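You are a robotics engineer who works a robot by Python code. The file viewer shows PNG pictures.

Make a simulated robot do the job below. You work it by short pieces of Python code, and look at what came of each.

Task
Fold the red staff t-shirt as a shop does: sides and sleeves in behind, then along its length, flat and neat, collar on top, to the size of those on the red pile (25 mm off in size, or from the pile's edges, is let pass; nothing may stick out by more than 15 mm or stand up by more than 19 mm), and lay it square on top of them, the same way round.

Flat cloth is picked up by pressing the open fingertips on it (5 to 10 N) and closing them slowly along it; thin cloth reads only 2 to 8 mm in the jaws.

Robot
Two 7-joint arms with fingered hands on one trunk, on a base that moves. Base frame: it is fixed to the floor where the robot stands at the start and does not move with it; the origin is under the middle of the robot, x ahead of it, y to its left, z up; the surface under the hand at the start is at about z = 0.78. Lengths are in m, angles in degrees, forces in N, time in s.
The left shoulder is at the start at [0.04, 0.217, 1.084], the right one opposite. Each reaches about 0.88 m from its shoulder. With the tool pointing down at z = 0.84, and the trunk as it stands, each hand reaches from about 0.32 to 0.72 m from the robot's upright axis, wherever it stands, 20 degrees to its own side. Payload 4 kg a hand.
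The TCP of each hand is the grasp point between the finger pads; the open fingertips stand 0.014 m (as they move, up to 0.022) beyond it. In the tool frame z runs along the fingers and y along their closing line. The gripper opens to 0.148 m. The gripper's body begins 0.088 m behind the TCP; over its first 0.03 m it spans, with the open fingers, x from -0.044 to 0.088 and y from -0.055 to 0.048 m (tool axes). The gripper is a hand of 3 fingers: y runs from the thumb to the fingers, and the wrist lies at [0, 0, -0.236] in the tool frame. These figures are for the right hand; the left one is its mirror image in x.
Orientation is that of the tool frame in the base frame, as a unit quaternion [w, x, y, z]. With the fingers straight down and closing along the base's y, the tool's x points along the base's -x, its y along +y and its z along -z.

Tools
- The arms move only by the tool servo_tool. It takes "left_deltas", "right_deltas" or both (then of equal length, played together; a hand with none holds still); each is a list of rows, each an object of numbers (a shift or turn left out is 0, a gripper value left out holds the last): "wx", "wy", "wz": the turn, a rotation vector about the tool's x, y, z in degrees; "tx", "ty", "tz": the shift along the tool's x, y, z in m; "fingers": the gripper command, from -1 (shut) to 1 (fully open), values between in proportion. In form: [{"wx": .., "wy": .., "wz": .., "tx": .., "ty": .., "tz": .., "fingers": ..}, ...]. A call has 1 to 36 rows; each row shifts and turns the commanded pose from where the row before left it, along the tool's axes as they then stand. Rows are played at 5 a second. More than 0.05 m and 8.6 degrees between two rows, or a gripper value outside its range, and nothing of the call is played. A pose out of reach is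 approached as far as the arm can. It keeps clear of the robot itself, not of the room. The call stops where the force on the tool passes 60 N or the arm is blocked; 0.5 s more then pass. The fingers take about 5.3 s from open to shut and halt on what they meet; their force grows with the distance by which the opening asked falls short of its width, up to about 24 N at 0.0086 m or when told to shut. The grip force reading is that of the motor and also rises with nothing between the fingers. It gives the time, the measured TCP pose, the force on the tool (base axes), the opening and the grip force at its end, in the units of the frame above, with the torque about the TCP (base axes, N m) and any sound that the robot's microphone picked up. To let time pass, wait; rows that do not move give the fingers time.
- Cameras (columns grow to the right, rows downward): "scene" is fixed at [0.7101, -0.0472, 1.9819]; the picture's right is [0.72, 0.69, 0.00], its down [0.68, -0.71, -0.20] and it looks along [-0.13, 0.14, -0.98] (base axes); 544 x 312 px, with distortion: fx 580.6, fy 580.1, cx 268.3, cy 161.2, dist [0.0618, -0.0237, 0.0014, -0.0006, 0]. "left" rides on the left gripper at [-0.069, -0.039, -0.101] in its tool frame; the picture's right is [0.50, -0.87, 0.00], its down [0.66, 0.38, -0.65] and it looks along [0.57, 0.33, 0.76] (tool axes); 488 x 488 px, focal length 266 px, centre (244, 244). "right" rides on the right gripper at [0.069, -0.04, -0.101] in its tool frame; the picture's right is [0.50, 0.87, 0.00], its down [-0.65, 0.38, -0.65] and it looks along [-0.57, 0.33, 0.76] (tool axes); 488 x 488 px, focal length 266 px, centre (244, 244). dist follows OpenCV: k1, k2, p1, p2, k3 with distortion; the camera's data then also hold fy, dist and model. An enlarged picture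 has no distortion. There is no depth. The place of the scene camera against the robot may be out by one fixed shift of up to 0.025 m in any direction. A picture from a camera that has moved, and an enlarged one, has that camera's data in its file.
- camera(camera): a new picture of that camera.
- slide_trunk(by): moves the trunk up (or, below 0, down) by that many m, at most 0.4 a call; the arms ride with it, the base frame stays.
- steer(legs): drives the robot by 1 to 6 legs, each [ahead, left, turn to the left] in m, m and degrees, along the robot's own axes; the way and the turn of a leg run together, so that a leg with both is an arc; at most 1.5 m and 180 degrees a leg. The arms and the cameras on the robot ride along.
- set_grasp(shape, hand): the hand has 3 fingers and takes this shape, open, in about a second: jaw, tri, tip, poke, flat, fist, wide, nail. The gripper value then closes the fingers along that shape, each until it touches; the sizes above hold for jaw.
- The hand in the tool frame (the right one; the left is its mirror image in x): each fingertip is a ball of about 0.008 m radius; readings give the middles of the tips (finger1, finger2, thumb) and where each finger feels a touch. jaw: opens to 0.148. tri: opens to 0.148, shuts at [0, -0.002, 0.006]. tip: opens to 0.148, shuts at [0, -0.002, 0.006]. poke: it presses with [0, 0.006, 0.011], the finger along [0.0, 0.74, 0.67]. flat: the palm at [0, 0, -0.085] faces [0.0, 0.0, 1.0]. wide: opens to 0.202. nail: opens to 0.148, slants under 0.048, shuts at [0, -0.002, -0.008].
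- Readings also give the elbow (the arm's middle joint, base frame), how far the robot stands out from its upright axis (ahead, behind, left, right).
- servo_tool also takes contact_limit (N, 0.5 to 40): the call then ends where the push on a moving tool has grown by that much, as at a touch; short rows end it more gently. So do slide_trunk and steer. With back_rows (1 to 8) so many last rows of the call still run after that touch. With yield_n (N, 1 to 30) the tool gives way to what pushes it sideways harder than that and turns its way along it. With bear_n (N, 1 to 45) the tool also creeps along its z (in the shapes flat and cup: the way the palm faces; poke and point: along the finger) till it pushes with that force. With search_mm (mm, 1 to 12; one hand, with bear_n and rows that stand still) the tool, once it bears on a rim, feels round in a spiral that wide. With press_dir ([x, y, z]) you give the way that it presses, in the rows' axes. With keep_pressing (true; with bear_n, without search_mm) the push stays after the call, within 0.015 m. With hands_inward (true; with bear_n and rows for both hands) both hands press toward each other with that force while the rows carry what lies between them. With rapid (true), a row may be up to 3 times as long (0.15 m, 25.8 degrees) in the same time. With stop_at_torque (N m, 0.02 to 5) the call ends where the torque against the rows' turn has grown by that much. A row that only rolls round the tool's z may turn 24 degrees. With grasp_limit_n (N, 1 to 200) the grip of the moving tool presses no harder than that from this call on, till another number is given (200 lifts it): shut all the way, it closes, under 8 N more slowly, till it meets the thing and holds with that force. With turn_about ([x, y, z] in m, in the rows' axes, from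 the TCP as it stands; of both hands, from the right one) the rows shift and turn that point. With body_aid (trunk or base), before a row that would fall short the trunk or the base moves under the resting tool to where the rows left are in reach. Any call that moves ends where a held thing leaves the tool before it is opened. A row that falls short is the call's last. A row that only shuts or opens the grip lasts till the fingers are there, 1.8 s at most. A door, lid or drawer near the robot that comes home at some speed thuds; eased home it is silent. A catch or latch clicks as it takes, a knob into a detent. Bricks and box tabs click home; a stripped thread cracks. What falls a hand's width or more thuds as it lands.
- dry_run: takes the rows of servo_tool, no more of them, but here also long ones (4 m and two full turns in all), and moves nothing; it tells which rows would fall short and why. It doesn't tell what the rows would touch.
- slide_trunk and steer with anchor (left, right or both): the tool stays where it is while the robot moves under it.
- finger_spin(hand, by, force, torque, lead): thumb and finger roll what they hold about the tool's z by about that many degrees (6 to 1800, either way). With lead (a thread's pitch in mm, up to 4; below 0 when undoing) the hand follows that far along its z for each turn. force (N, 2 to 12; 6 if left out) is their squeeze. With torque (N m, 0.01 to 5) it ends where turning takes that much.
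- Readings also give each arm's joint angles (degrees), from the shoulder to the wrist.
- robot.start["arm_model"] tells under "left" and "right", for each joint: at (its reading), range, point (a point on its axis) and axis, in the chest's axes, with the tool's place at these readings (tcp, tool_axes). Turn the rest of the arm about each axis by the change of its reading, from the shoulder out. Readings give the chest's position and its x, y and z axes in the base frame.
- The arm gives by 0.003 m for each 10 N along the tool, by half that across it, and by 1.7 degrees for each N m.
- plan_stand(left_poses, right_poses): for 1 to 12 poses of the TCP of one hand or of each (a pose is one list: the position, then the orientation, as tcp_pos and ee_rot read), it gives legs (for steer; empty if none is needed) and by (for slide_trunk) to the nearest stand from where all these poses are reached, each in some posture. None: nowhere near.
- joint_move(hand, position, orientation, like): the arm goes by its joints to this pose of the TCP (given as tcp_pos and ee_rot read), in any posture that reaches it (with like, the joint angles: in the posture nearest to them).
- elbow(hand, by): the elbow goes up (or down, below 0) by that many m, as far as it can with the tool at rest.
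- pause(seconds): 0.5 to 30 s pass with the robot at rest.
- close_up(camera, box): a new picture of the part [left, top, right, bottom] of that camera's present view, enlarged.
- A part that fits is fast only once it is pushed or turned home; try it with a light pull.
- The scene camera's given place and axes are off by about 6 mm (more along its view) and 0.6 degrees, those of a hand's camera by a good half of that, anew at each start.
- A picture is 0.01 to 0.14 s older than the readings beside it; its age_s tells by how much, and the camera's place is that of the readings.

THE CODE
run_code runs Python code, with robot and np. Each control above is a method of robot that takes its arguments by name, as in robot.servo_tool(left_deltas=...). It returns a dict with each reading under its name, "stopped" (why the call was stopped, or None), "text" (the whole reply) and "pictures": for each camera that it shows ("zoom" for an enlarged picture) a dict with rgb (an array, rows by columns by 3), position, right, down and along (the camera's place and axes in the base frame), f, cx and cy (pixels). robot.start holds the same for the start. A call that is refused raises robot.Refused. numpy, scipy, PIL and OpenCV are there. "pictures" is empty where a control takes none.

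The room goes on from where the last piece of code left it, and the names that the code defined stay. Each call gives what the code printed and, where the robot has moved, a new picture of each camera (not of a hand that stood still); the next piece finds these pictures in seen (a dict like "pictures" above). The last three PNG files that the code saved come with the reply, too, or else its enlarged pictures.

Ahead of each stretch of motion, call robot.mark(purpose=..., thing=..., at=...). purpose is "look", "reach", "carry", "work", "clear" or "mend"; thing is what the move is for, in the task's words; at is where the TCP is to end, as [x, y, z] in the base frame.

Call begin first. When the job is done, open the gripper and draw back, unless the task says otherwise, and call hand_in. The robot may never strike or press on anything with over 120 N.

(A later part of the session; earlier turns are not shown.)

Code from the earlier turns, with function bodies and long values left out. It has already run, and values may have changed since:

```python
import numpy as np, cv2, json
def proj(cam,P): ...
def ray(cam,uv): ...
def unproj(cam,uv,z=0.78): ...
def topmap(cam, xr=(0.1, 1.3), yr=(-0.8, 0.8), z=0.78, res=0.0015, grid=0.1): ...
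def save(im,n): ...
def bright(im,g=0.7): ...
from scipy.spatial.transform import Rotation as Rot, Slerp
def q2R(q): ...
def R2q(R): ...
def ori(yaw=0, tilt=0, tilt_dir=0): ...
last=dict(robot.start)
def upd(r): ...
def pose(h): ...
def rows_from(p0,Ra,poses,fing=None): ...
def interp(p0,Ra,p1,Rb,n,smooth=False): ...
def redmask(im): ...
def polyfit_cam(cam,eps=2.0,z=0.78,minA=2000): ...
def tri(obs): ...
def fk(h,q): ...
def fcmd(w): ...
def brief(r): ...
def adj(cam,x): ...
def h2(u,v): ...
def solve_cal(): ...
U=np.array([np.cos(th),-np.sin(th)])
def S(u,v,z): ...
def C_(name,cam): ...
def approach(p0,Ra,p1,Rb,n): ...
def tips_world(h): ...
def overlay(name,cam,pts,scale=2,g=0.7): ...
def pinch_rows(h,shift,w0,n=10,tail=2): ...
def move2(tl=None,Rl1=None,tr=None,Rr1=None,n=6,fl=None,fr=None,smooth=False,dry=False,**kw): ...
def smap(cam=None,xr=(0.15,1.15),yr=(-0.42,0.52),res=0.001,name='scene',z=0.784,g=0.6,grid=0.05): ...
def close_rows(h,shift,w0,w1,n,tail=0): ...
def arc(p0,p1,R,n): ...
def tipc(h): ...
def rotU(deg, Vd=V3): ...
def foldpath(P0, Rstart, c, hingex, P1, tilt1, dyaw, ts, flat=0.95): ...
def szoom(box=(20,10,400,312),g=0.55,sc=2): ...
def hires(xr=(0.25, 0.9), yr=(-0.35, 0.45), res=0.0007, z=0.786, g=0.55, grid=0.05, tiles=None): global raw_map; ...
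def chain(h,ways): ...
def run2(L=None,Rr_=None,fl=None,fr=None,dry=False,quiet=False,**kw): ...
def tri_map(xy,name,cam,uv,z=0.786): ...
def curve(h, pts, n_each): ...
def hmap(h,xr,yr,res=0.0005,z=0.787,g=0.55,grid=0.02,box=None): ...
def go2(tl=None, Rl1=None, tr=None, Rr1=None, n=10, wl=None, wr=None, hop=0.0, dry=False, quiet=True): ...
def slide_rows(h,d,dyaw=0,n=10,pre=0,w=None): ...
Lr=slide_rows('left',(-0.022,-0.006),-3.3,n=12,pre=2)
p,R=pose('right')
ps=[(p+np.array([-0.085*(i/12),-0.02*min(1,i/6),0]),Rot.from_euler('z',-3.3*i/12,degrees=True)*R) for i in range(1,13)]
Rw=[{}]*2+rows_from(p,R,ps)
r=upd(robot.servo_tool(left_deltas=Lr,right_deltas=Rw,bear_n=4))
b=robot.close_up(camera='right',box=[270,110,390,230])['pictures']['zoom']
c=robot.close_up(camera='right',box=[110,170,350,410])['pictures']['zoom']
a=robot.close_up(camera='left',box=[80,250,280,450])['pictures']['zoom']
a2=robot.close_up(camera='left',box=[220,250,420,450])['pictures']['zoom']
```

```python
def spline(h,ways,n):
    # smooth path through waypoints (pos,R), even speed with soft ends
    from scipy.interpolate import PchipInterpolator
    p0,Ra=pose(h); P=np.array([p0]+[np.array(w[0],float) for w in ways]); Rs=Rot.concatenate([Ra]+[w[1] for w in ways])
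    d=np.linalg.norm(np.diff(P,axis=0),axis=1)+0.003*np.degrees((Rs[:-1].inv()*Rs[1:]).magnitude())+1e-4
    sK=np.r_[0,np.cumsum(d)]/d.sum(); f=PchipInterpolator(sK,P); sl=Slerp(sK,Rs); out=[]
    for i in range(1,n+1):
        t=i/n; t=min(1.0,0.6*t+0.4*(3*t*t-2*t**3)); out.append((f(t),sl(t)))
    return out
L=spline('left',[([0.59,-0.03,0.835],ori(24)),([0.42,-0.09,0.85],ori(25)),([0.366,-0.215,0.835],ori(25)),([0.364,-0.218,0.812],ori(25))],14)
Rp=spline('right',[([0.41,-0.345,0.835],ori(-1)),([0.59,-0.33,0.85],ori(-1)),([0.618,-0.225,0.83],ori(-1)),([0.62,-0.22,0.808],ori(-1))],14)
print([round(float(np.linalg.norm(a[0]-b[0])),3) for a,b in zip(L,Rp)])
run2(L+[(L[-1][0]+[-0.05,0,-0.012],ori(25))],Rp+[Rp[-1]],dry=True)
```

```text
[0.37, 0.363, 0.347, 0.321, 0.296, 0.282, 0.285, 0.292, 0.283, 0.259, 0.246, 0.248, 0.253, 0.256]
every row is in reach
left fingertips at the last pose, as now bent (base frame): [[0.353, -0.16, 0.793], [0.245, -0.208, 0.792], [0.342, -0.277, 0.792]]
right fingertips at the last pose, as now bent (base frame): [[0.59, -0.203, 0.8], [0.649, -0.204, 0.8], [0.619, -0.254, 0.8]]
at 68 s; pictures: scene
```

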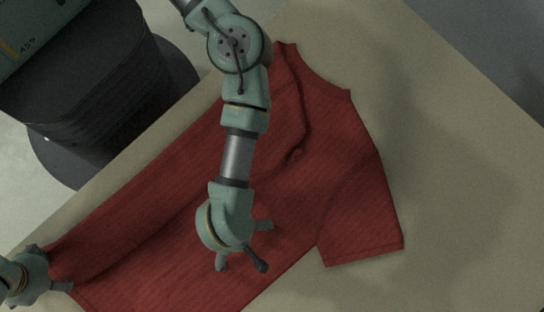

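```python
robot.mark(purpose='mend',thing='set the near fold of the red t-shirt to width (hem half)',at=[0.318,-0.216,0.80])
r=run2(L,Rp,None,[None]*2+[fcmd(0.115)]*12,quiet=True)
if not r['stopped']:
    Lr=[dict(tz=0.002)]*3+[{}]*3+slide_rows('left',-0.044*U,0,n=9)
    Rw=[dict(tz=0.002)]*3+[{}]*12
    r=upd(robot.servo_tool(left_deltas=Lr,right_deltas=Rw,bear_n=3)); brief(r)
save(hires(yr=(-0.38,0.42)),'m1.png')
```

```text
left [0.3209, -0.2139, 0.7979] yaw 24.8 z [ 0.01  0.   -1.  ] F [2.0, 0.1, 2.4] w 0.1212 gf 0.1 q [91.7, -23.0, -100.5, 89.8, -117.5, 94.7, 18.8]
    tips [[-0.0595, 0.0351, 0.006], [0.0587, 0.034, 0.0054], [-0.0001, -0.0663, 0.0054]] []
right [0.6193, -0.2205, 0.7963] yaw -0.9 z [-0. -0. -1.] F [-1.0, -0.4, 2.9] w 0.115 gf 0.1 q [83.1, 32.5, -86.5, 74.7, -129.9, 107.0, 99.2]
    tips [[0.0572, 0.0335, 0.0072], [-0.0568, 0.0329, 0.0065], [0.0005, -0.0645, 0.006]] []
t 76.0 stopped None base [0.0295, -0.0024, 0.1]
at 76 s; pictures: scene, right, left, m1.png
```

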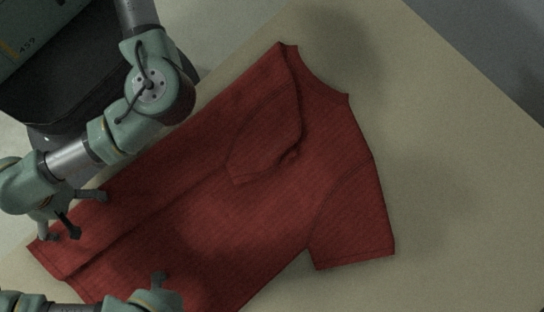

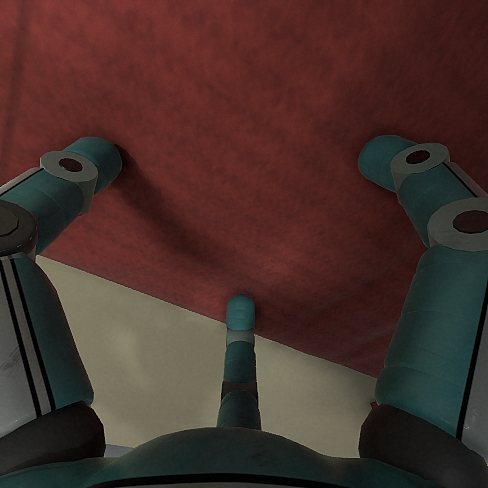

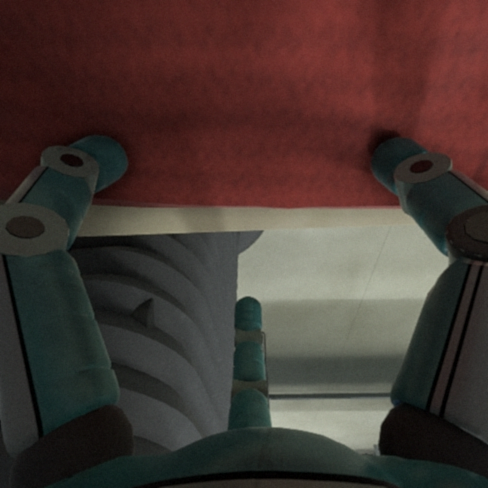

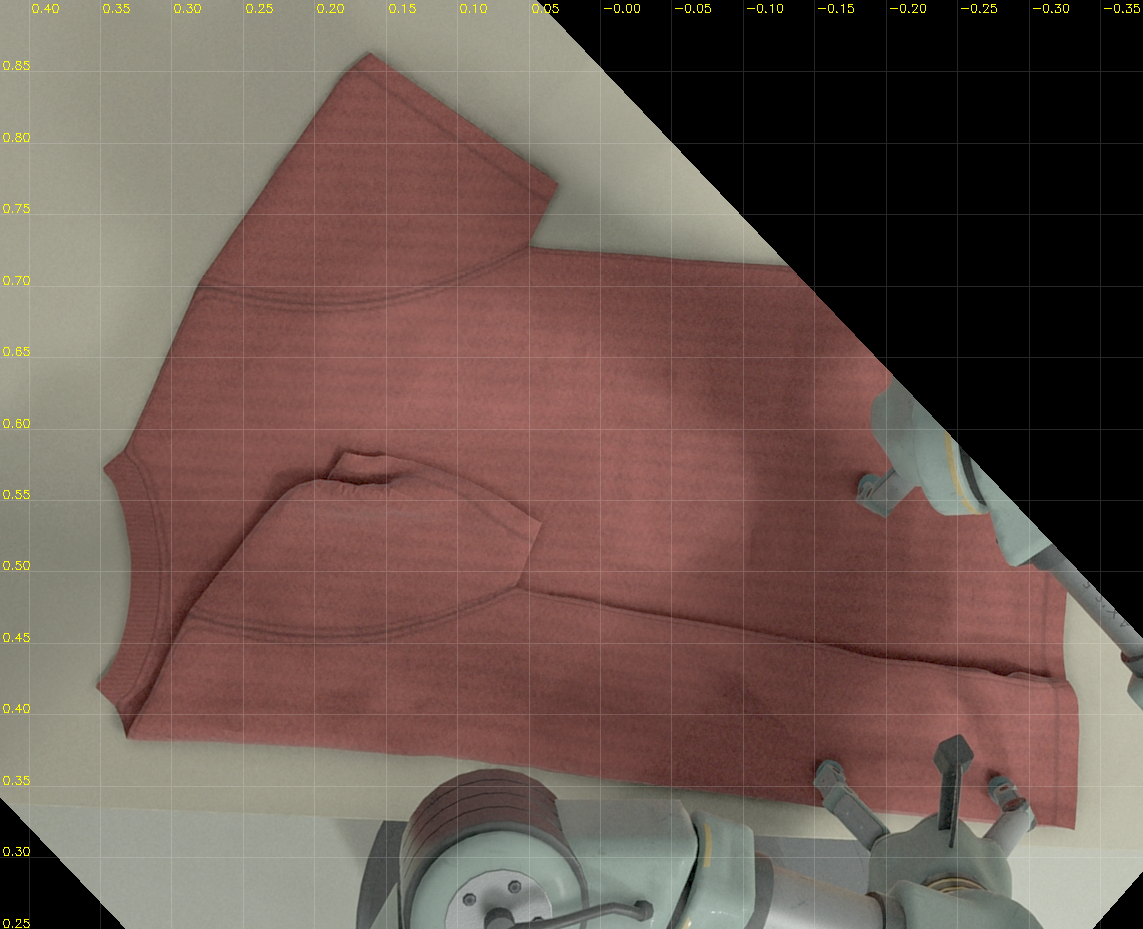

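```python
RL=rotU(1.5)*ori(27)
L=spline('left',[([0.325,-0.21,0.84],ori(25)),([0.44,0.09,0.865],ori(26)),([0.635,0.16,0.845],RL),([0.637,0.162,0.812],RL)],20)
Rp=spline('right',[([0.617,-0.222,0.835],ori(0)),([0.46,-0.2,0.86],ori(14)),([0.372,0.19,0.84],ori(25)),([0.370,0.20,0.812],ori(25))],20)
print([round(float(np.linalg.norm(a[0]-b[0])),3) for a,b in zip(L,Rp)])
print(max(np.linalg.norm(a[0]-b[0]) for a,b in zip(Rp[:-1],Rp[1:])),max(np.linalg.norm(a[0]-b[0]) for a,b in zip(L[:-1],L[1:])))
run2(L+[L[-1]],Rp+[(Rp[-1][0]+[-0.045,0,-0.012],ori(25))],dry=True)
```

```text
[0.296, 0.291, 0.273, 0.242, 0.203, 0.169, 0.158, 0.171, 0.181, 0.181, 0.17, 0.148, 0.136, 0.149, 0.18, 0.215, 0.243, 0.26, 0.267, 0.27]
0.04976938123345879 0.04652713212262215
every row is in reach
left fingertips at the last pose, as now bent (base frame): [[0.674, 0.218, 0.802], [0.569, 0.165, 0.805], [0.667, 0.102, 0.802]]
right fingertips at the last pose, as now bent (base frame): [[0.26, 0.207, 0.793], [0.364, 0.255, 0.792], [0.353, 0.142, 0.793]]
at 76 s; pictures: scene
```

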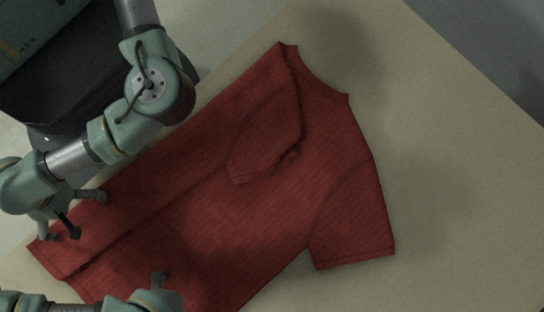

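```python
L2=L+[L[-1]]*5; pr,Rr=pose('right')
Rp2=[(pr+[0,0,0.0005*i],Rr) for i in range(5)]+Rp
d=[round(float(np.linalg.norm(a[0]-b[0])),3) for a,b in zip(L2,Rp2)]; print(d)
if min(d)>0.21:
    robot.mark(purpose='mend',thing='set the near fold of the red t-shirt to width (shoulder half)',at=[0.326,0.202,0.80])
    r=run2(L2,Rp2,[None]*3+[fcmd(0.104)]*22,[None]*8+[1.0]*17)
    z=robot.close_up(camera='left',box=[160,200,340,380])['pictures']['zoom']
    T=tips_world('left'); T2=T.copy(); T2[:,2]=0.787
    save(overlay('left',z,np.vstack([T,T2]),scale=1,g=0.5),'z1.png')
```

```text
[0.298, 0.298, 0.295, 0.291, 0.289, 0.286, 0.289, 0.289, 0.288, 0.289, 0.294, 0.299, 0.306, 0.307, 0.305, 0.3, 0.293, 0.282, 0.269, 0.263, 0.261, 0.262, 0.265, 0.268, 0.27]
left [0.6373, 0.1617, 0.8084] yaw 26.7 z [-0.03 -0.   -1.  ] F [0.1, -0.4, 0.1] w 0.1028 gf 0.0 q [94.9, 20.4, -108.6, 64.8, -105.1, 92.9, -49.1]
    tips [[-0.0521, 0.0299, 0.0063], [0.0515, 0.0296, 0.0061], [-0.0002, -0.0595, 0.006]] []
right [0.3708, 0.2009, 0.811] yaw 24.7 z [ 0.   -0.01 -1.  ] F [0.1, -0.3, 0.4] w 0.1472 gf 0.1 q [82.2, -17.1, -88.9, 87.1, -135.6, 114.2, 131.6]
    tips [[0.071, 0.0414, 0.006], [-0.071, 0.0409, 0.0062], [0.0001, -0.0821, 0.0059]] []
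t 82.3 stopped None base [0.0295, -0.0024, 0.1]
at 82 s; pictures: scene, right, left, z1.png
```

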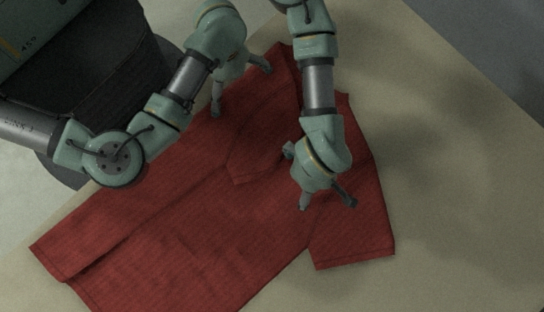

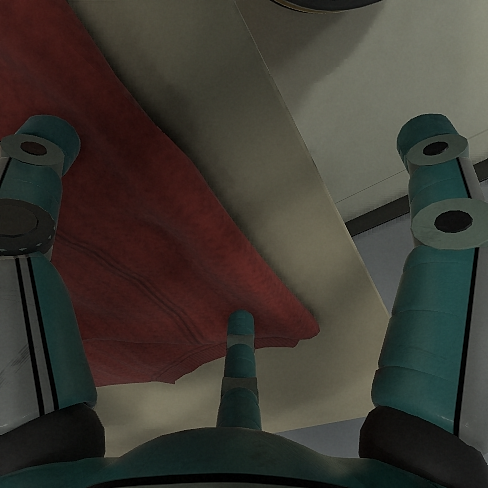

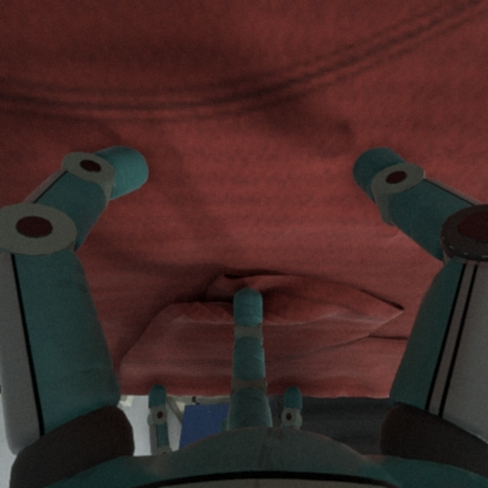

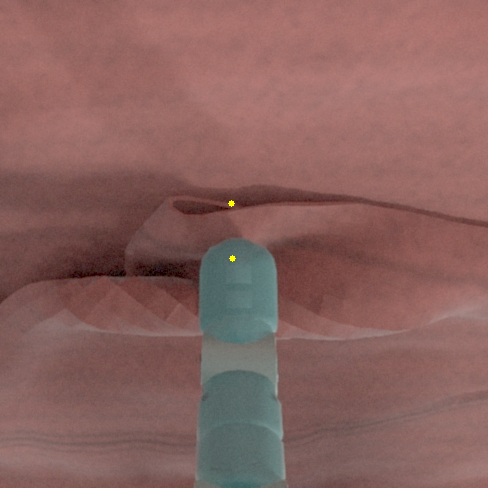

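```python
p,R=pose('left'); t=R.inv().apply([-0.003,0,0])
Lr=[dict(tx=float(t[0]),ty=float(t[1]),tz=0.002)]*2+[dict(tz=0.002)]+[{}]*12
Rw=[dict(tz=0.002)]*3+[{}]*3+slide_rows('right',-0.045*U,0,n=9)
r=upd(robot.servo_tool(left_deltas=Lr,right_deltas=Rw,bear_n=3)); brief(r)
save(hires(yr=(-0.38,0.42)),'m1.png')
```

```text
left [0.6306, 0.1617, 0.7978] yaw 26.7 z [-0.03 -0.   -1.  ] F [-0.3, -0.7, 3.1] w 0.1047 gf 0.0 q [94.0, 21.1, -108.6, 66.9, -105.9, 91.6, -47.0]
    tips [[-0.0521, 0.0299, 0.0063], [0.0533, 0.0293, 0.0063], [-0.0002, -0.0595, 0.006]] []
right [0.3273, 0.2027, 0.7971] yaw 24.6 z [ 0.01 -0.01 -1.  ] F [2.6, -0.9, 2.6] w 0.1479 gf 0.0 q [79.7, -18.8, -90.6, 93.3, -138.2, 114.9, 139.2]
    tips [[0.071, 0.0414, 0.006], [-0.071, 0.0409, 0.0062], [0.0001, -0.0821, 0.0059]] []
t 85.9 stopped None base [0.0295, -0.0024, 0.1]
at 86 s; pictures: scene, right, left, m1.png
```

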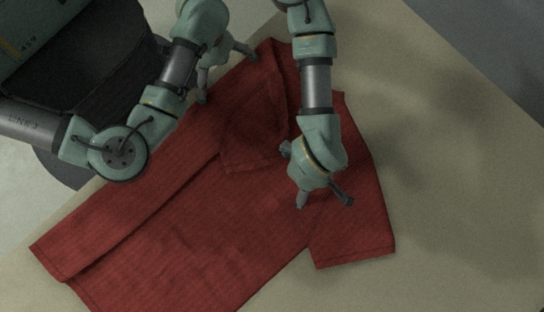

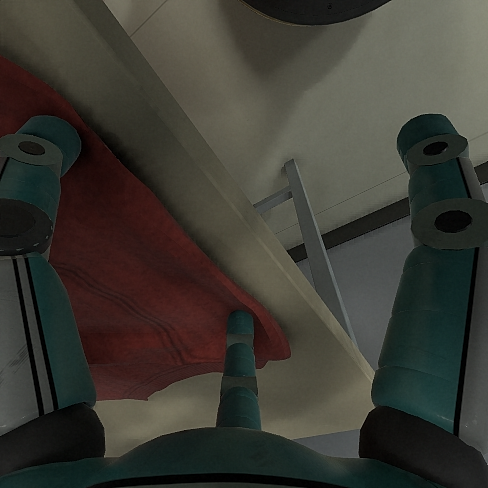

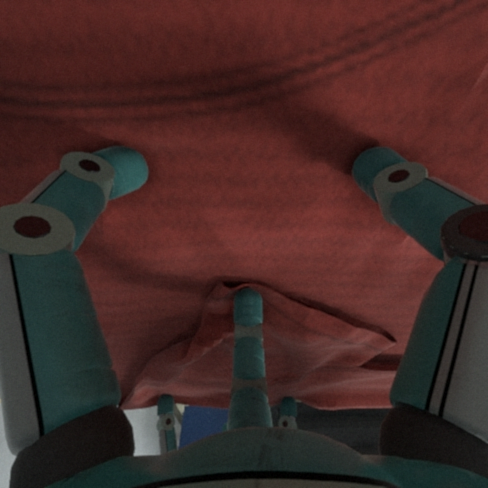

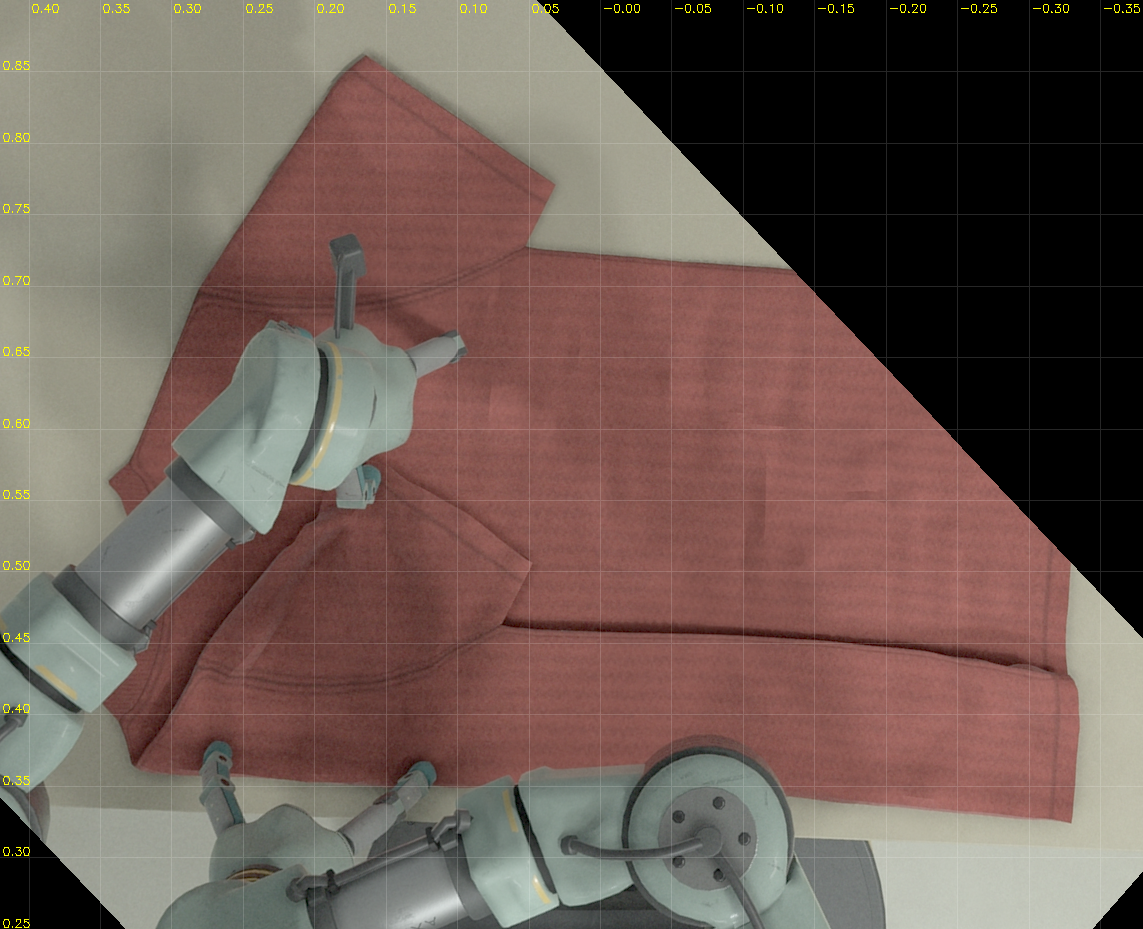

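```python
def base_pose(): 
    b=last['robot x, y, heading']; return np.array([b[0],b[1],np.radians(b[2])])
def to_old(pR,bnew):
    # pose that, riding along with the base, becomes pR
    b=base_pose(); dz=Rot.from_euler('z',b[2]-bnew[2]); p,R=pR
    return np.r_[b[:2],0]+dz.apply(np.array(p)-np.r_[bnew[:2],0]), dz*R
def legs_to(bnew):
    b=base_pose(); d=Rot.from_euler('z',-b[2]).apply(np.r_[bnew[:2]-b[:2],0]); dth=bnew[2]-b[2]
    # a leg with both is an arc: undo the arc's bend
    if abs(dth)>1e-4:
        d=Rot.from_euler('z',-dth/2).apply(d)*(dth/2)/np.sin(dth/2)
    return [[float(d[0]),float(d[1]),float(np.degrees(dth))]]
def tips_tool(w):
    rho=w/2+0.008; return np.array([[rho*np.cos(a),rho*np.sin(a),0.006] for a in np.radians([30,150,270])])
def pair_pose(mid,out_deg,tilt,w,zball):
    # thumb outward; the two fingers' middle over mid
    R=ori(out_deg+90,tilt,out_deg); T=tips_tool(w); m=(T[0]+T[1])/2
    return np.r_[mid,zball]-R.apply(m),R
bnew=np.array([0.078,-0.035,np.radians(-12)])
GL=pair_pose([0.814,0.1317],-34,17,0.078,0.805); GR=pair_pose([0.684,-0.283],-2,12,0.074,0.805)
print(GL[0],GR[0],legs_to(bnew))
HL=(GL[0]+[-0.04,0,0.06],GL[1]); HR=(GR[0]+[-0.02,0,0.06],GR[1])
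pl,Rl=pose('left'); pr,Rr=pose('right')
L=spline('left',[(pl+[0.003,0,0.03],Rl),to_old(HL,bnew)],20)
Rp=spline('right',[(pr+[0.005,-0.005,0.04],Rr),([0.45,-0.10,0.88],ori(55)),to_old(HR,bnew)],20)
print([round(float(np.linalg.norm(a[0]-b[0])),3) for a,b in zip(L,Rp)])
run2(L+[to_old((GL[0]-[0,0,0.016],GL[1]),bnew)],Rp+[to_old((GR[0]-[0,0,0.016],GR[1]),bnew)],dry=True)
w=to_old((GL[0]+GL[1].apply([0,0,-0.236]),GL[1]),bnew)[0]; print(np.linalg.norm(w-np.array([0.0695,0.214,1.084])))
```

```text
[0.83117677 0.12011412 0.81760856] [ 0.7047482  -0.28372454  0.8155469 ] [[0.05171409762818689, -0.027447816657016736, -12.100000000000001]]
[0.304, 0.3, 0.294, 0.288, 0.284, 0.287, 0.298, 0.316, 0.338, 0.356, 0.364, 0.367, 0.37, 0.374, 0.379, 0.385, 0.393, 0.401, 0.409, 0.418]
every row is in reach
left fingertips at the last pose, as now bent (base frame): [[0.728, 0.365, 0.786], [0.689, 0.269, 0.786], [0.788, 0.285, 0.812]]
right fingertips at the last pose, as now bent (base frame): [[0.669, -0.189, 0.78], [0.644, -0.049, 0.78], [0.774, -0.098, 0.804]]
0.6129275776278059
at 86 s; pictures: scene
```

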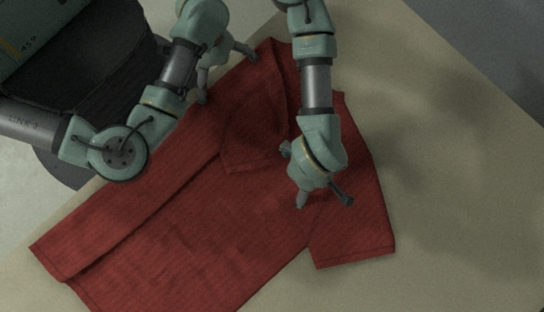

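```python
robot.mark(purpose='reach',thing='red t-shirt (far sleeve and far hem corner)',at=GR[0].tolist())
r=run2(L,Rp,[None]*5+[fcmd(0.078)]*15,[None]*4+[fcmd(0.074)]*16,quiet=True)
if not r['stopped']:
    r=upd(robot.steer(legs=legs_to(bnew))); brief(r)
save(hires(yr=(-0.38,0.42)),'m1.png')
save(hmap('right',(0.30,0.80),(-0.42,0.0),res=0.0005),'m2.png')
```

```text
left [0.7897, 0.1181, 0.8765] yaw 56.0 z [ 0.24 -0.16 -0.96] F [-0.9, 0.3, -0.1] w 0.0782 gf 0.0 q [97.2, 39.1, -100.2, 68.1, -108.6, 82.6, -16.9]
    tips [[-0.041, 0.0231, 0.0057], [0.0406, 0.0242, 0.0061], [-0.0004, -0.0476, 0.0059]] []
right [0.6842, -0.2848, 0.871] yaw 88.1 z [ 0.2  -0.   -0.98] F [-0.2, 0.0, -0.2] w 0.0736 gf 0.1 q [96.3, 21.0, -98.3, 69.6, -117.0, 91.9, 11.5]
    tips [[0.0394, 0.0228, 0.0055], [-0.0389, 0.0232, 0.0059], [-0.0005, -0.0452, 0.0067]] []
t 93.0 stopped None base [0.0727, -0.0295, -12.3]
at 93 s; pictures: scene, right, left, m1.png, m2.png
```

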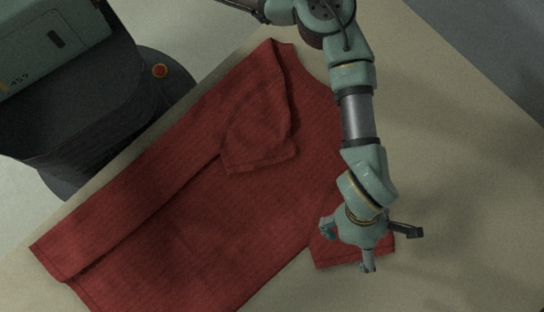

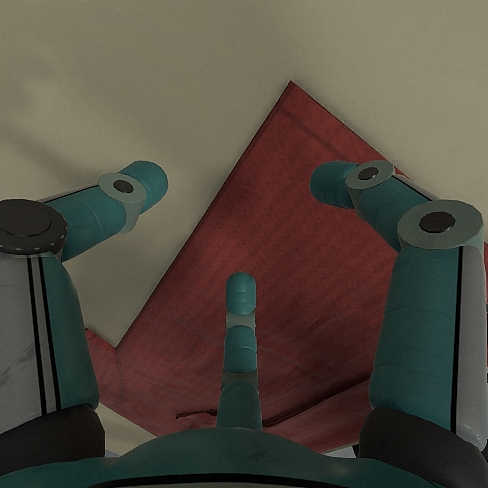

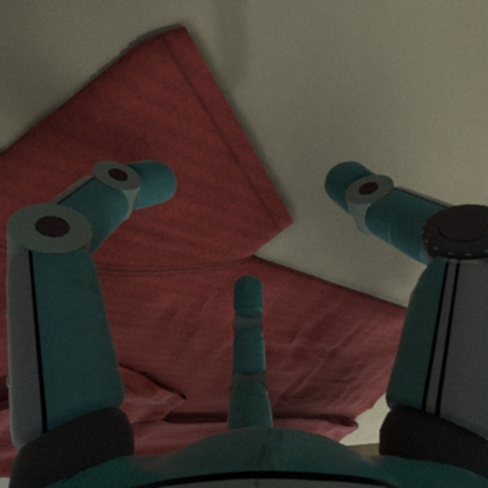

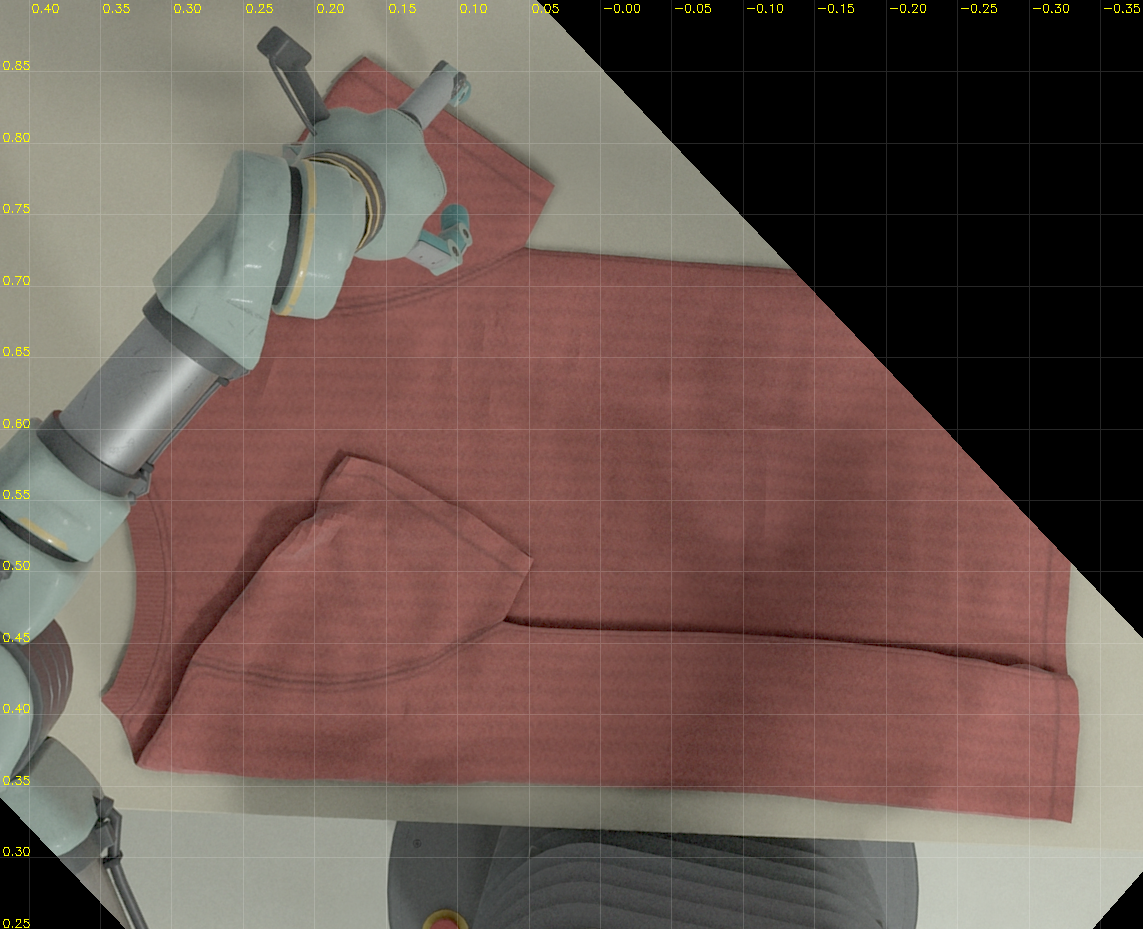

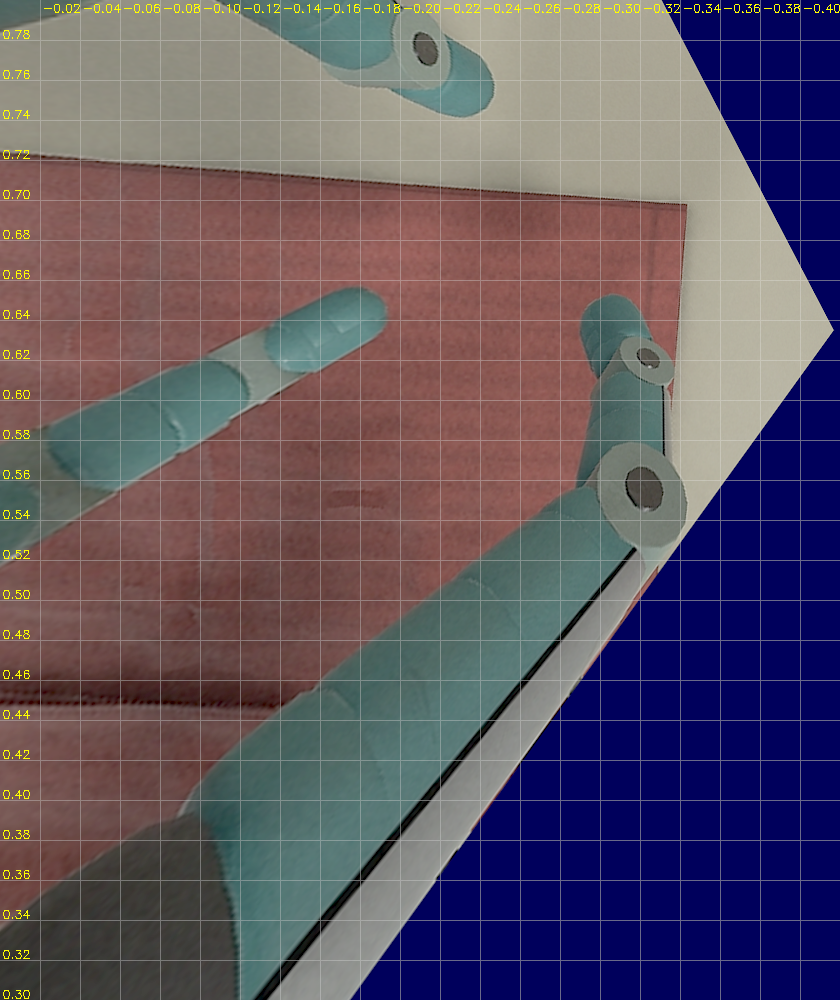

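```python
Pp=unproj(C_('left',seen['left']),[[184.5,27],[291,222]],0.786); print(Pp)
tip,bot=Pp[0][:2],Pp[1][:2]; e=(bot-tip)/np.linalg.norm(bot-tip); nn=np.array([-e[1],e[0]]); od=np.degrees(np.arctan2(nn[1],nn[0])); print(od)
A=tip+0.015*e-0.02*nn; B=A+0.0814*e
GL=pair_pose((A+B)/2,od,15,0.078,0.801); GR=pair_pose([0.6825,-0.290],-3.5,8,0.074,0.801)
print(A,B,GL[0],GR[0])
go2(GL[0]-[0,0,0.011],GL[1],GR[0]-[0,0,0.011],GR[1],n=7,dry=True)
robot.mark(purpose='reach',thing='red t-shirt (far sleeve and far hem corner)',at=GR[0].tolist())
r=go2(GL[0],GL[1],GR[0],GR[1],n=7)
if not r['stopped']:
    r=upd(robot.servo_tool(left_deltas=[dict(tz=0.002)]*3+[{}]*3,right_deltas=[dict(tz=0.002)]*3+[{}]*3,bear_n=8)); brief(r)
print(tips_world('left'),tips_world('right'))
```

```text
[[0.86257654 0.16576454 0.786     ]
 [0.77130118 0.03529943 0.786     ]]
-34.977218235086724
[0.83759018 0.16493885] [0.79092758 0.09824132] [0.83158577 0.11946793 0.8128778 ] [ 0.70390599 -0.29130925  0.810073  ]
every row is in reach
left fingertips at the last pose, as now bent (base frame): [[0.838, 0.165, 0.79], [0.791, 0.098, 0.79], [0.87, 0.093, 0.808]]
right fingertips at the last pose, as now bent (base frame): [[0.679, -0.329, 0.789], [0.684, -0.251, 0.789], [0.749, -0.294, 0.799]]
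left [0.8345, 0.1171, 0.802] yaw 55.4 z [ 0.21 -0.15 -0.97] F [-1.9, 1.1, 9.1] w 0.0782 gf 0.2 q [87.8, 27.2, -99.0, 40.1, -103.3, 79.6, -33.2]
    tips [[-0.041, 0.0231, 0.0057], [0.0418, 0.0234, 0.0045], [-0.0004, -0.0476, 0.0059]] [('left_touch', [[-0.0393, 0.0279, 0.0151], None, None])]
right [0.7048, -0.2912, 0.7994] yaw 86.6 z [ 0.14 -0.01 -0.99] F [-1.7, -0.8, 10.3] w 0.0738 gf 0.2 q [88.9, 14.1, -99.5, 52.5, -114.9, 88.9, 4.2]
    tips [[0.0387, 0.0224, 0.0062], [-0.0378, 0.0218, 0.0044], [-0.0005, -0.0452, 0.0067]] []
t 97.5 stopped None base [0.0726, -0.0295, -12.3]
[[0.84061631 0.16265255 0.79039586]
 [0.79308276 0.09485812 0.79175494]
 [0.87383757 0.09045427 0.80857952]] [[ 0.68118486 -0.32855122  0.79017493]
 [ 0.68608176 -0.25220962  0.79213239]
 [ 0.75043996 -0.2934161   0.79888728]]
at 98 s; pictures: scene, right, left
```

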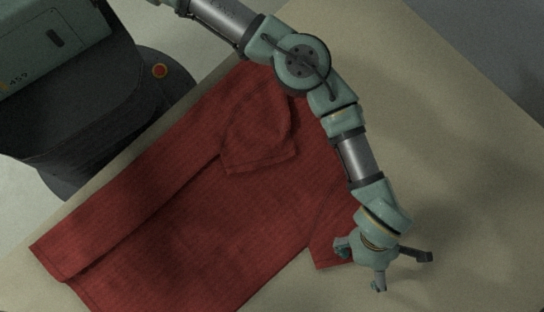

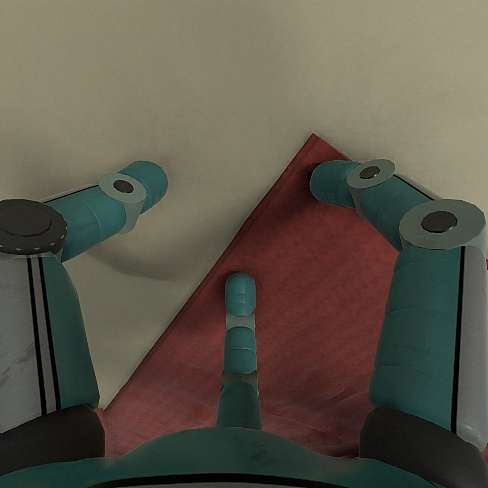

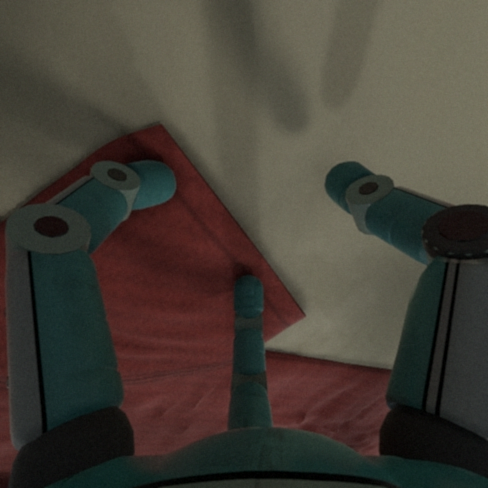

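```python
def close_tool(h,tshift,wshift,w0,n=17,tail=2):
    p,R=pose(h); t=(np.array(tshift,float)+R.inv().apply(np.array(wshift,float)))/n
    return [dict(tx=float(t[0]),ty=float(t[1]),tz=float(t[2]),fingers=fcmd(w0*(1-(i+1)/n))) for i in range(n)]+[dict(fingers=-1.0)]*tail
robot.mark(purpose='work',thing='pinch up the far sleeve and hem corner of the red t-shirt',at=[0.686,-0.265,0.795])
r=upd(robot.servo_tool(left_deltas=close_tool('left',[0.028,0.019,0],np.r_[-0.008*nn,0],0.078),right_deltas=close_tool('right',[-0.024,0.018,0],[-0.002,0,0],0.074),bear_n=8)); brief(r)
def both_zoom(box=(140,120,340,320),g=0.55):
    return np.hstack([bright(robot.close_up(camera=h,box=list(box))['pictures']['zoom']['rgb'],g) for h in ['left','right']])
save(both_zoom(),'z1.png')
```

```text
left [0.7988, 0.11, 0.7936] yaw 55.3 z [ 0.22 -0.15 -0.96] F [0.0, 0.8, 8.2] w 0.0133 gf 24.1 q [88.4, 34.7, -99.9, 60.3, -108.1, 76.0, -18.4]
    tips [[-0.0095, 0.0023, 0.0035], [0.0081, 0.0016, 0.0009], [0.0002, -0.0102, 0.0041]] []
right [0.6875, -0.2661, 0.7955] yaw 86.6 z [ 0.14 -0.01 -0.99] F [0.9, -0.1, 6.1] w 0.003 gf 23.6 q [89.1, 15.8, -99.6, 62.0, -117.2, 88.1, 12.6]
    tips [[0.0086, -0.0002, 0.003], [-0.0077, 0.0029, 0.0049], [-0.0006, -0.0084, 0.0061]] []
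t 101.8 stopped None base [0.0727, -0.0294, -12.3]
at 102 s; pictures: scene, right, left, z1.png
```

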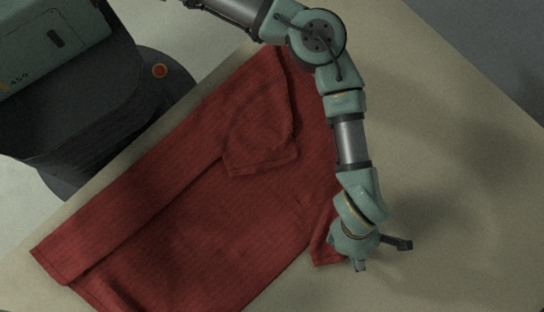

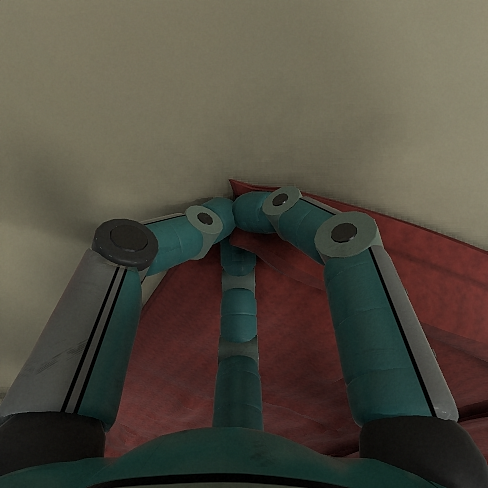

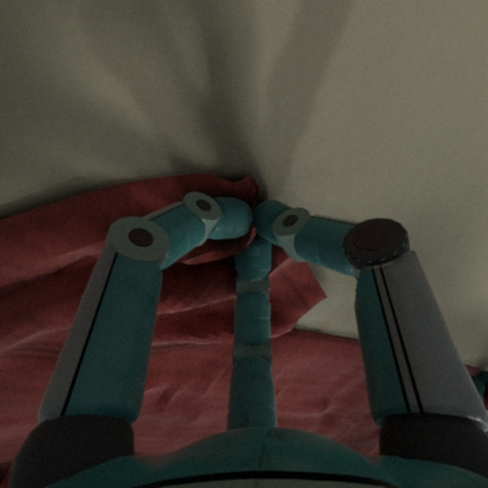

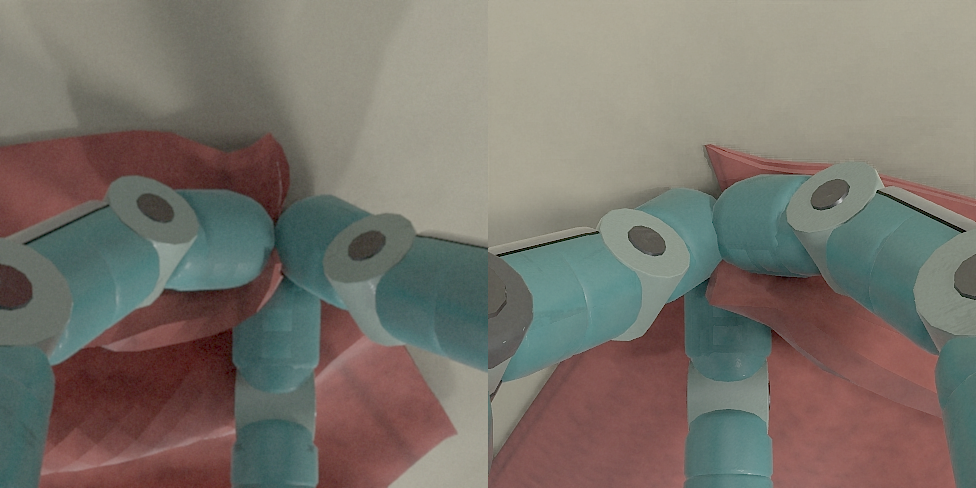

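```python
pl,Rl=pose('left'); pr,Rr=pose('right')
robot.mark(purpose='work',thing='fold the far side and sleeve of the red t-shirt in',at=[0.54,-0.26,0.815])
r=move2(pl+[-0.015,0.002,0.06],None,pr+[-0.008,0,0.036],None,n=6)
save(both_zoom((100,80,380,360)),'z1.png')
save(hires(yr=(-0.38,0.42)),'m1.png')
```

```text
left [0.7833, 0.1116, 0.8478] yaw 55.3 z [ 0.21 -0.15 -0.97] F [-0.5, 0.5, -0.6] w 0.0124 gf 23.9 q [94.8, 38.0, -100.8, 67.9, -108.8, 81.7, -16.2]
    tips [[-0.0089, 0.0038, 0.003], [0.0081, 0.0016, 0.0009], [0.0002, -0.0102, 0.0041]] []
right [0.6791, -0.2664, 0.8279] yaw 86.6 z [ 0.14 -0.01 -0.99] F [0.0, -0.4, -0.4] w 0.0021 gf 24.2 q [92.7, 17.6, -99.7, 66.5, -116.5, 91.3, 13.5]
    tips [[0.0098, -0.0059, 0.0024], [-0.0001, 0.0075, 0.003], [0.0001, -0.004, 0.0039]] []
t 103.8 stopped None base [0.0727, -0.0295, -12.3]
at 104 s; pictures: scene, right, left, z1.png, m1.png
```

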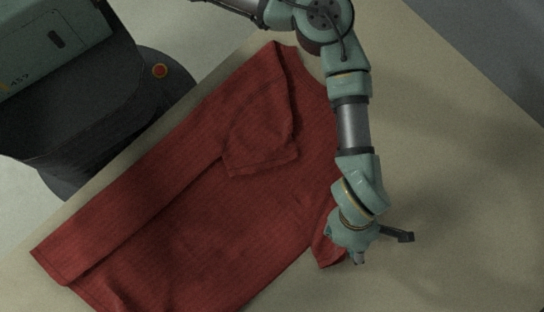

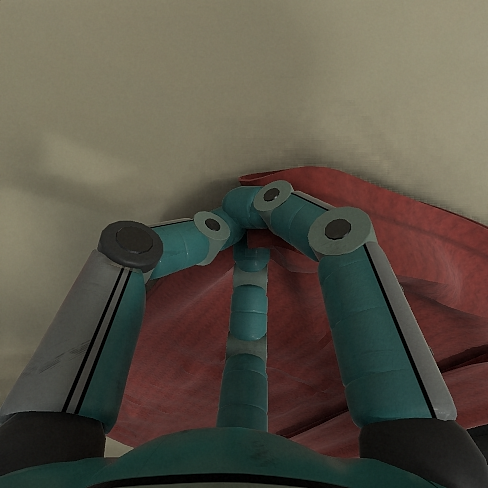

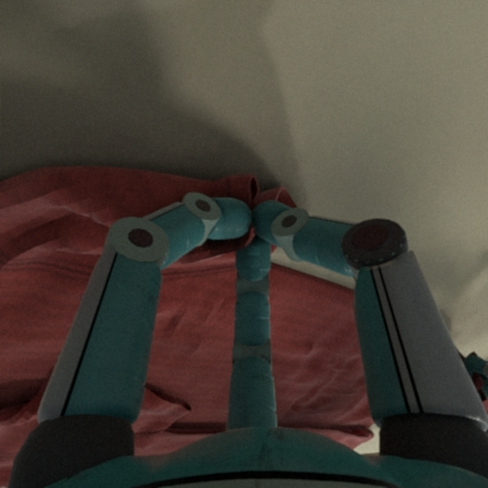

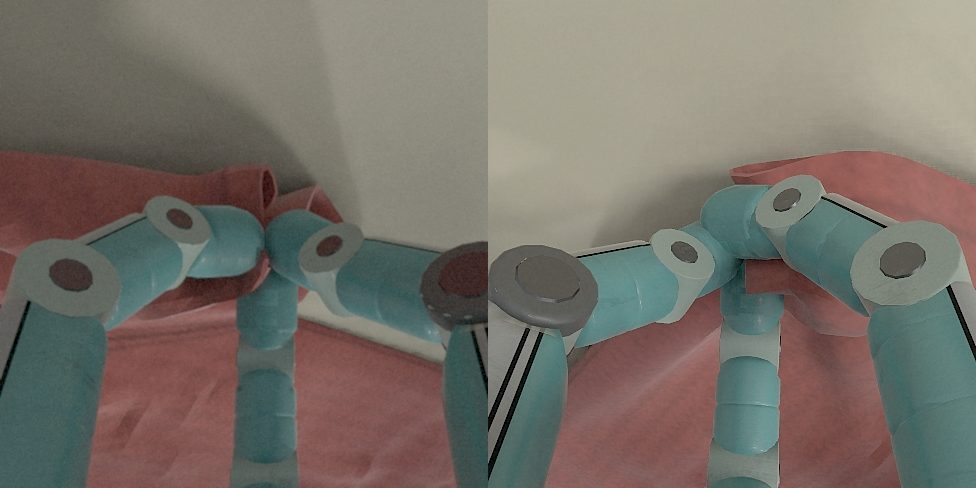

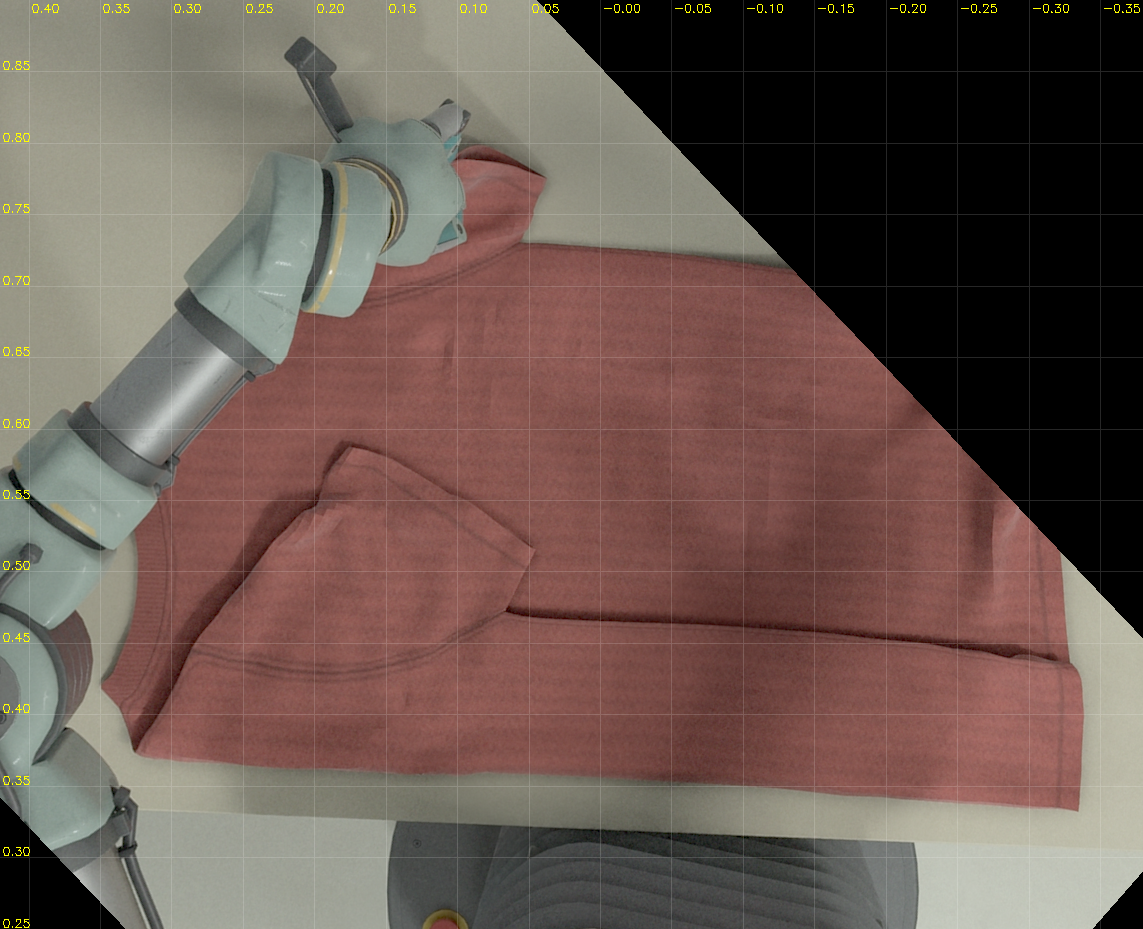

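```python
pl,Rl=pose('left'); pr,Rr=pose('right')
cl,cr=tipc('left'),tipc('right')
Pl=pl+Rl.apply(cl); Pr=pr+Rr.apply(cr)
def foldpath2(P0,Ra,c,hingex,P1,Rb,ts,flat=0.92):
    H=np.array([hingex,0,0.788]); a0=np.arctan2(P0[2]-H[2],P0[0]-H[0]); a1=np.arctan2(P1[2]-H[2],P1[0]-H[0])
    r0_=np.hypot(P0[2]-H[2],P0[0]-H[0]); r1_=np.hypot(P1[2]-H[2],P1[0]-H[0]); out=[]; sl=Slerp([0,1],Rot.concatenate([Ra,Rb]))
    for t in ts:
        a=a0+(a1-a0)*t; rr=(r0_+(r1_-r0_)*t)*(1-(1-flat)*np.sin(np.pi*t))
        P=np.array([H[0]+rr*np.cos(a),P0[1]+(P1[1]-P0[1])*t,H[2]+rr*np.sin(a)]); R=sl(t)
        out.append((P-R.apply(c),R))
    return out
ts=np.linspace(0,1,17)[1:]
for tl_,td in [(45,20),(38,15),(30,10)]:
    FL=foldpath2(Pl,Rl,cl,0.632,np.array([0.492,0.125,0.822]),ori(112,tl_,td),ts); FR=foldpath2(Pr,Rr,cr,0.611,np.array([0.558,-0.266,0.815]),ori(86.5,55,-3.5),ts,0.97)
    print(tl_,td); run2(FL,FR,dry=True)
for a,b in list(zip(FL,FR))[::3]: print(np.round(a[0],3),np.round(b[0],3),round(np.linalg.norm(a[0]-b[0]),3))
print(np.linalg.norm(Pl-Pr))
```

```text
45 20
left hand would fall short: row 12, 13, 14, 15, 16 (row 12: joint 4 at its end (1 is at the shoulder); short by 0.023 m and 4.0 degrees; the last pose is in reach with the trunk moved by 0.1 m; with body_aid the robot looks for a place from which the rows are in reach)
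right hand would fall short: row 12, 13, 14, 15, 16 (row 12: joint 5 at its end (1 is at the shoulder); short by 0.003 m and 1.0 degrees; another posture of the arm reaches the last pose; with body_aid the robot looks for a place from which the rows are in reach)
left fingertips at the last pose, as now bent (base frame): [[0.487, 0.133, 0.818], [0.493, 0.117, 0.82], [0.499, 0.129, 0.827]]
right fingertips at the last pose, as now bent (base frame): [[0.559, -0.273, 0.819], [0.553, -0.263, 0.808], [0.56, -0.263, 0.817]]
38 15
left hand would fall short: row 12, 13, 14, 15, 16 (row 12: joint 4 at its end (1 is at the shoulder); short by 0.009 m and 1.0 degrees; the last pose is in reach with the trunk moved by 0.1 m; with body_aid the robot looks for a place from which the rows are in reach)
right hand would fall short: row 12, 13, 14, 15, 16 (row 12: joint 5 at its end (1 is at the shoulder); short by 0.003 m and 1.0 degrees; another posture of the arm reaches the last pose; with body_aid the robot looks for a place from which the rows are in reach)
left fingertips at the last pose, as now bent (base frame): [[0.486, 0.133, 0.818], [0.492, 0.117, 0.821], [0.5, 0.129, 0.826]]
right fingertips at the last pose, as now bent (base frame): [[0.559, -0.273, 0.819], [0.553, -0.263, 0.808], [0.56, -0.263, 0.817]]
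30 10
left hand would fall short: row 13, 14, 15, 16 (row 13: joint 4 at its end (1 is at the shoulder); short by 0.011 m and 2.0 degrees; the last pose is in reach with the trunk moved by 0.1 m; with body_aid the robot looks for a place from which the rows are in reach)
right hand would fall short: row 12, 13, 14, 15, 16 (row 12: joint 5 at its end (1 is at the shoulder); short by 0.003 m and 1.0 degrees; another posture of the arm reaches the last pose; with body_aid the robot looks for a place from which the rows are in reach)
left fingertips at the last pose, as now bent (base frame): [[0.486, 0.132, 0.818], [0.492, 0.117, 0.821], [0.5, 0.129, 0.825]]
right fingertips at the last pose, as now bent (base frame): [[0.559, -0.273, 0.819], [0.553, -0.263, 0.808], [0.56, -0.263, 0.817]]
[0.769 0.112 0.869] [ 0.672 -0.266  0.836] 0.392
[0.711 0.115 0.916] [ 0.646 -0.265  0.853] 0.391
[0.644 0.117 0.932] [ 0.618 -0.265  0.858] 0.39
[0.578 0.119 0.92 ] [ 0.591 -0.264  0.852] 0.39
[0.523 0.122 0.882] [ 0.569 -0.263  0.837] 0.39
[0.489 0.124 0.824] [ 0.555 -0.263  0.816] 0.392
0.3950265310774995
at 104 s; pictures: scene
```

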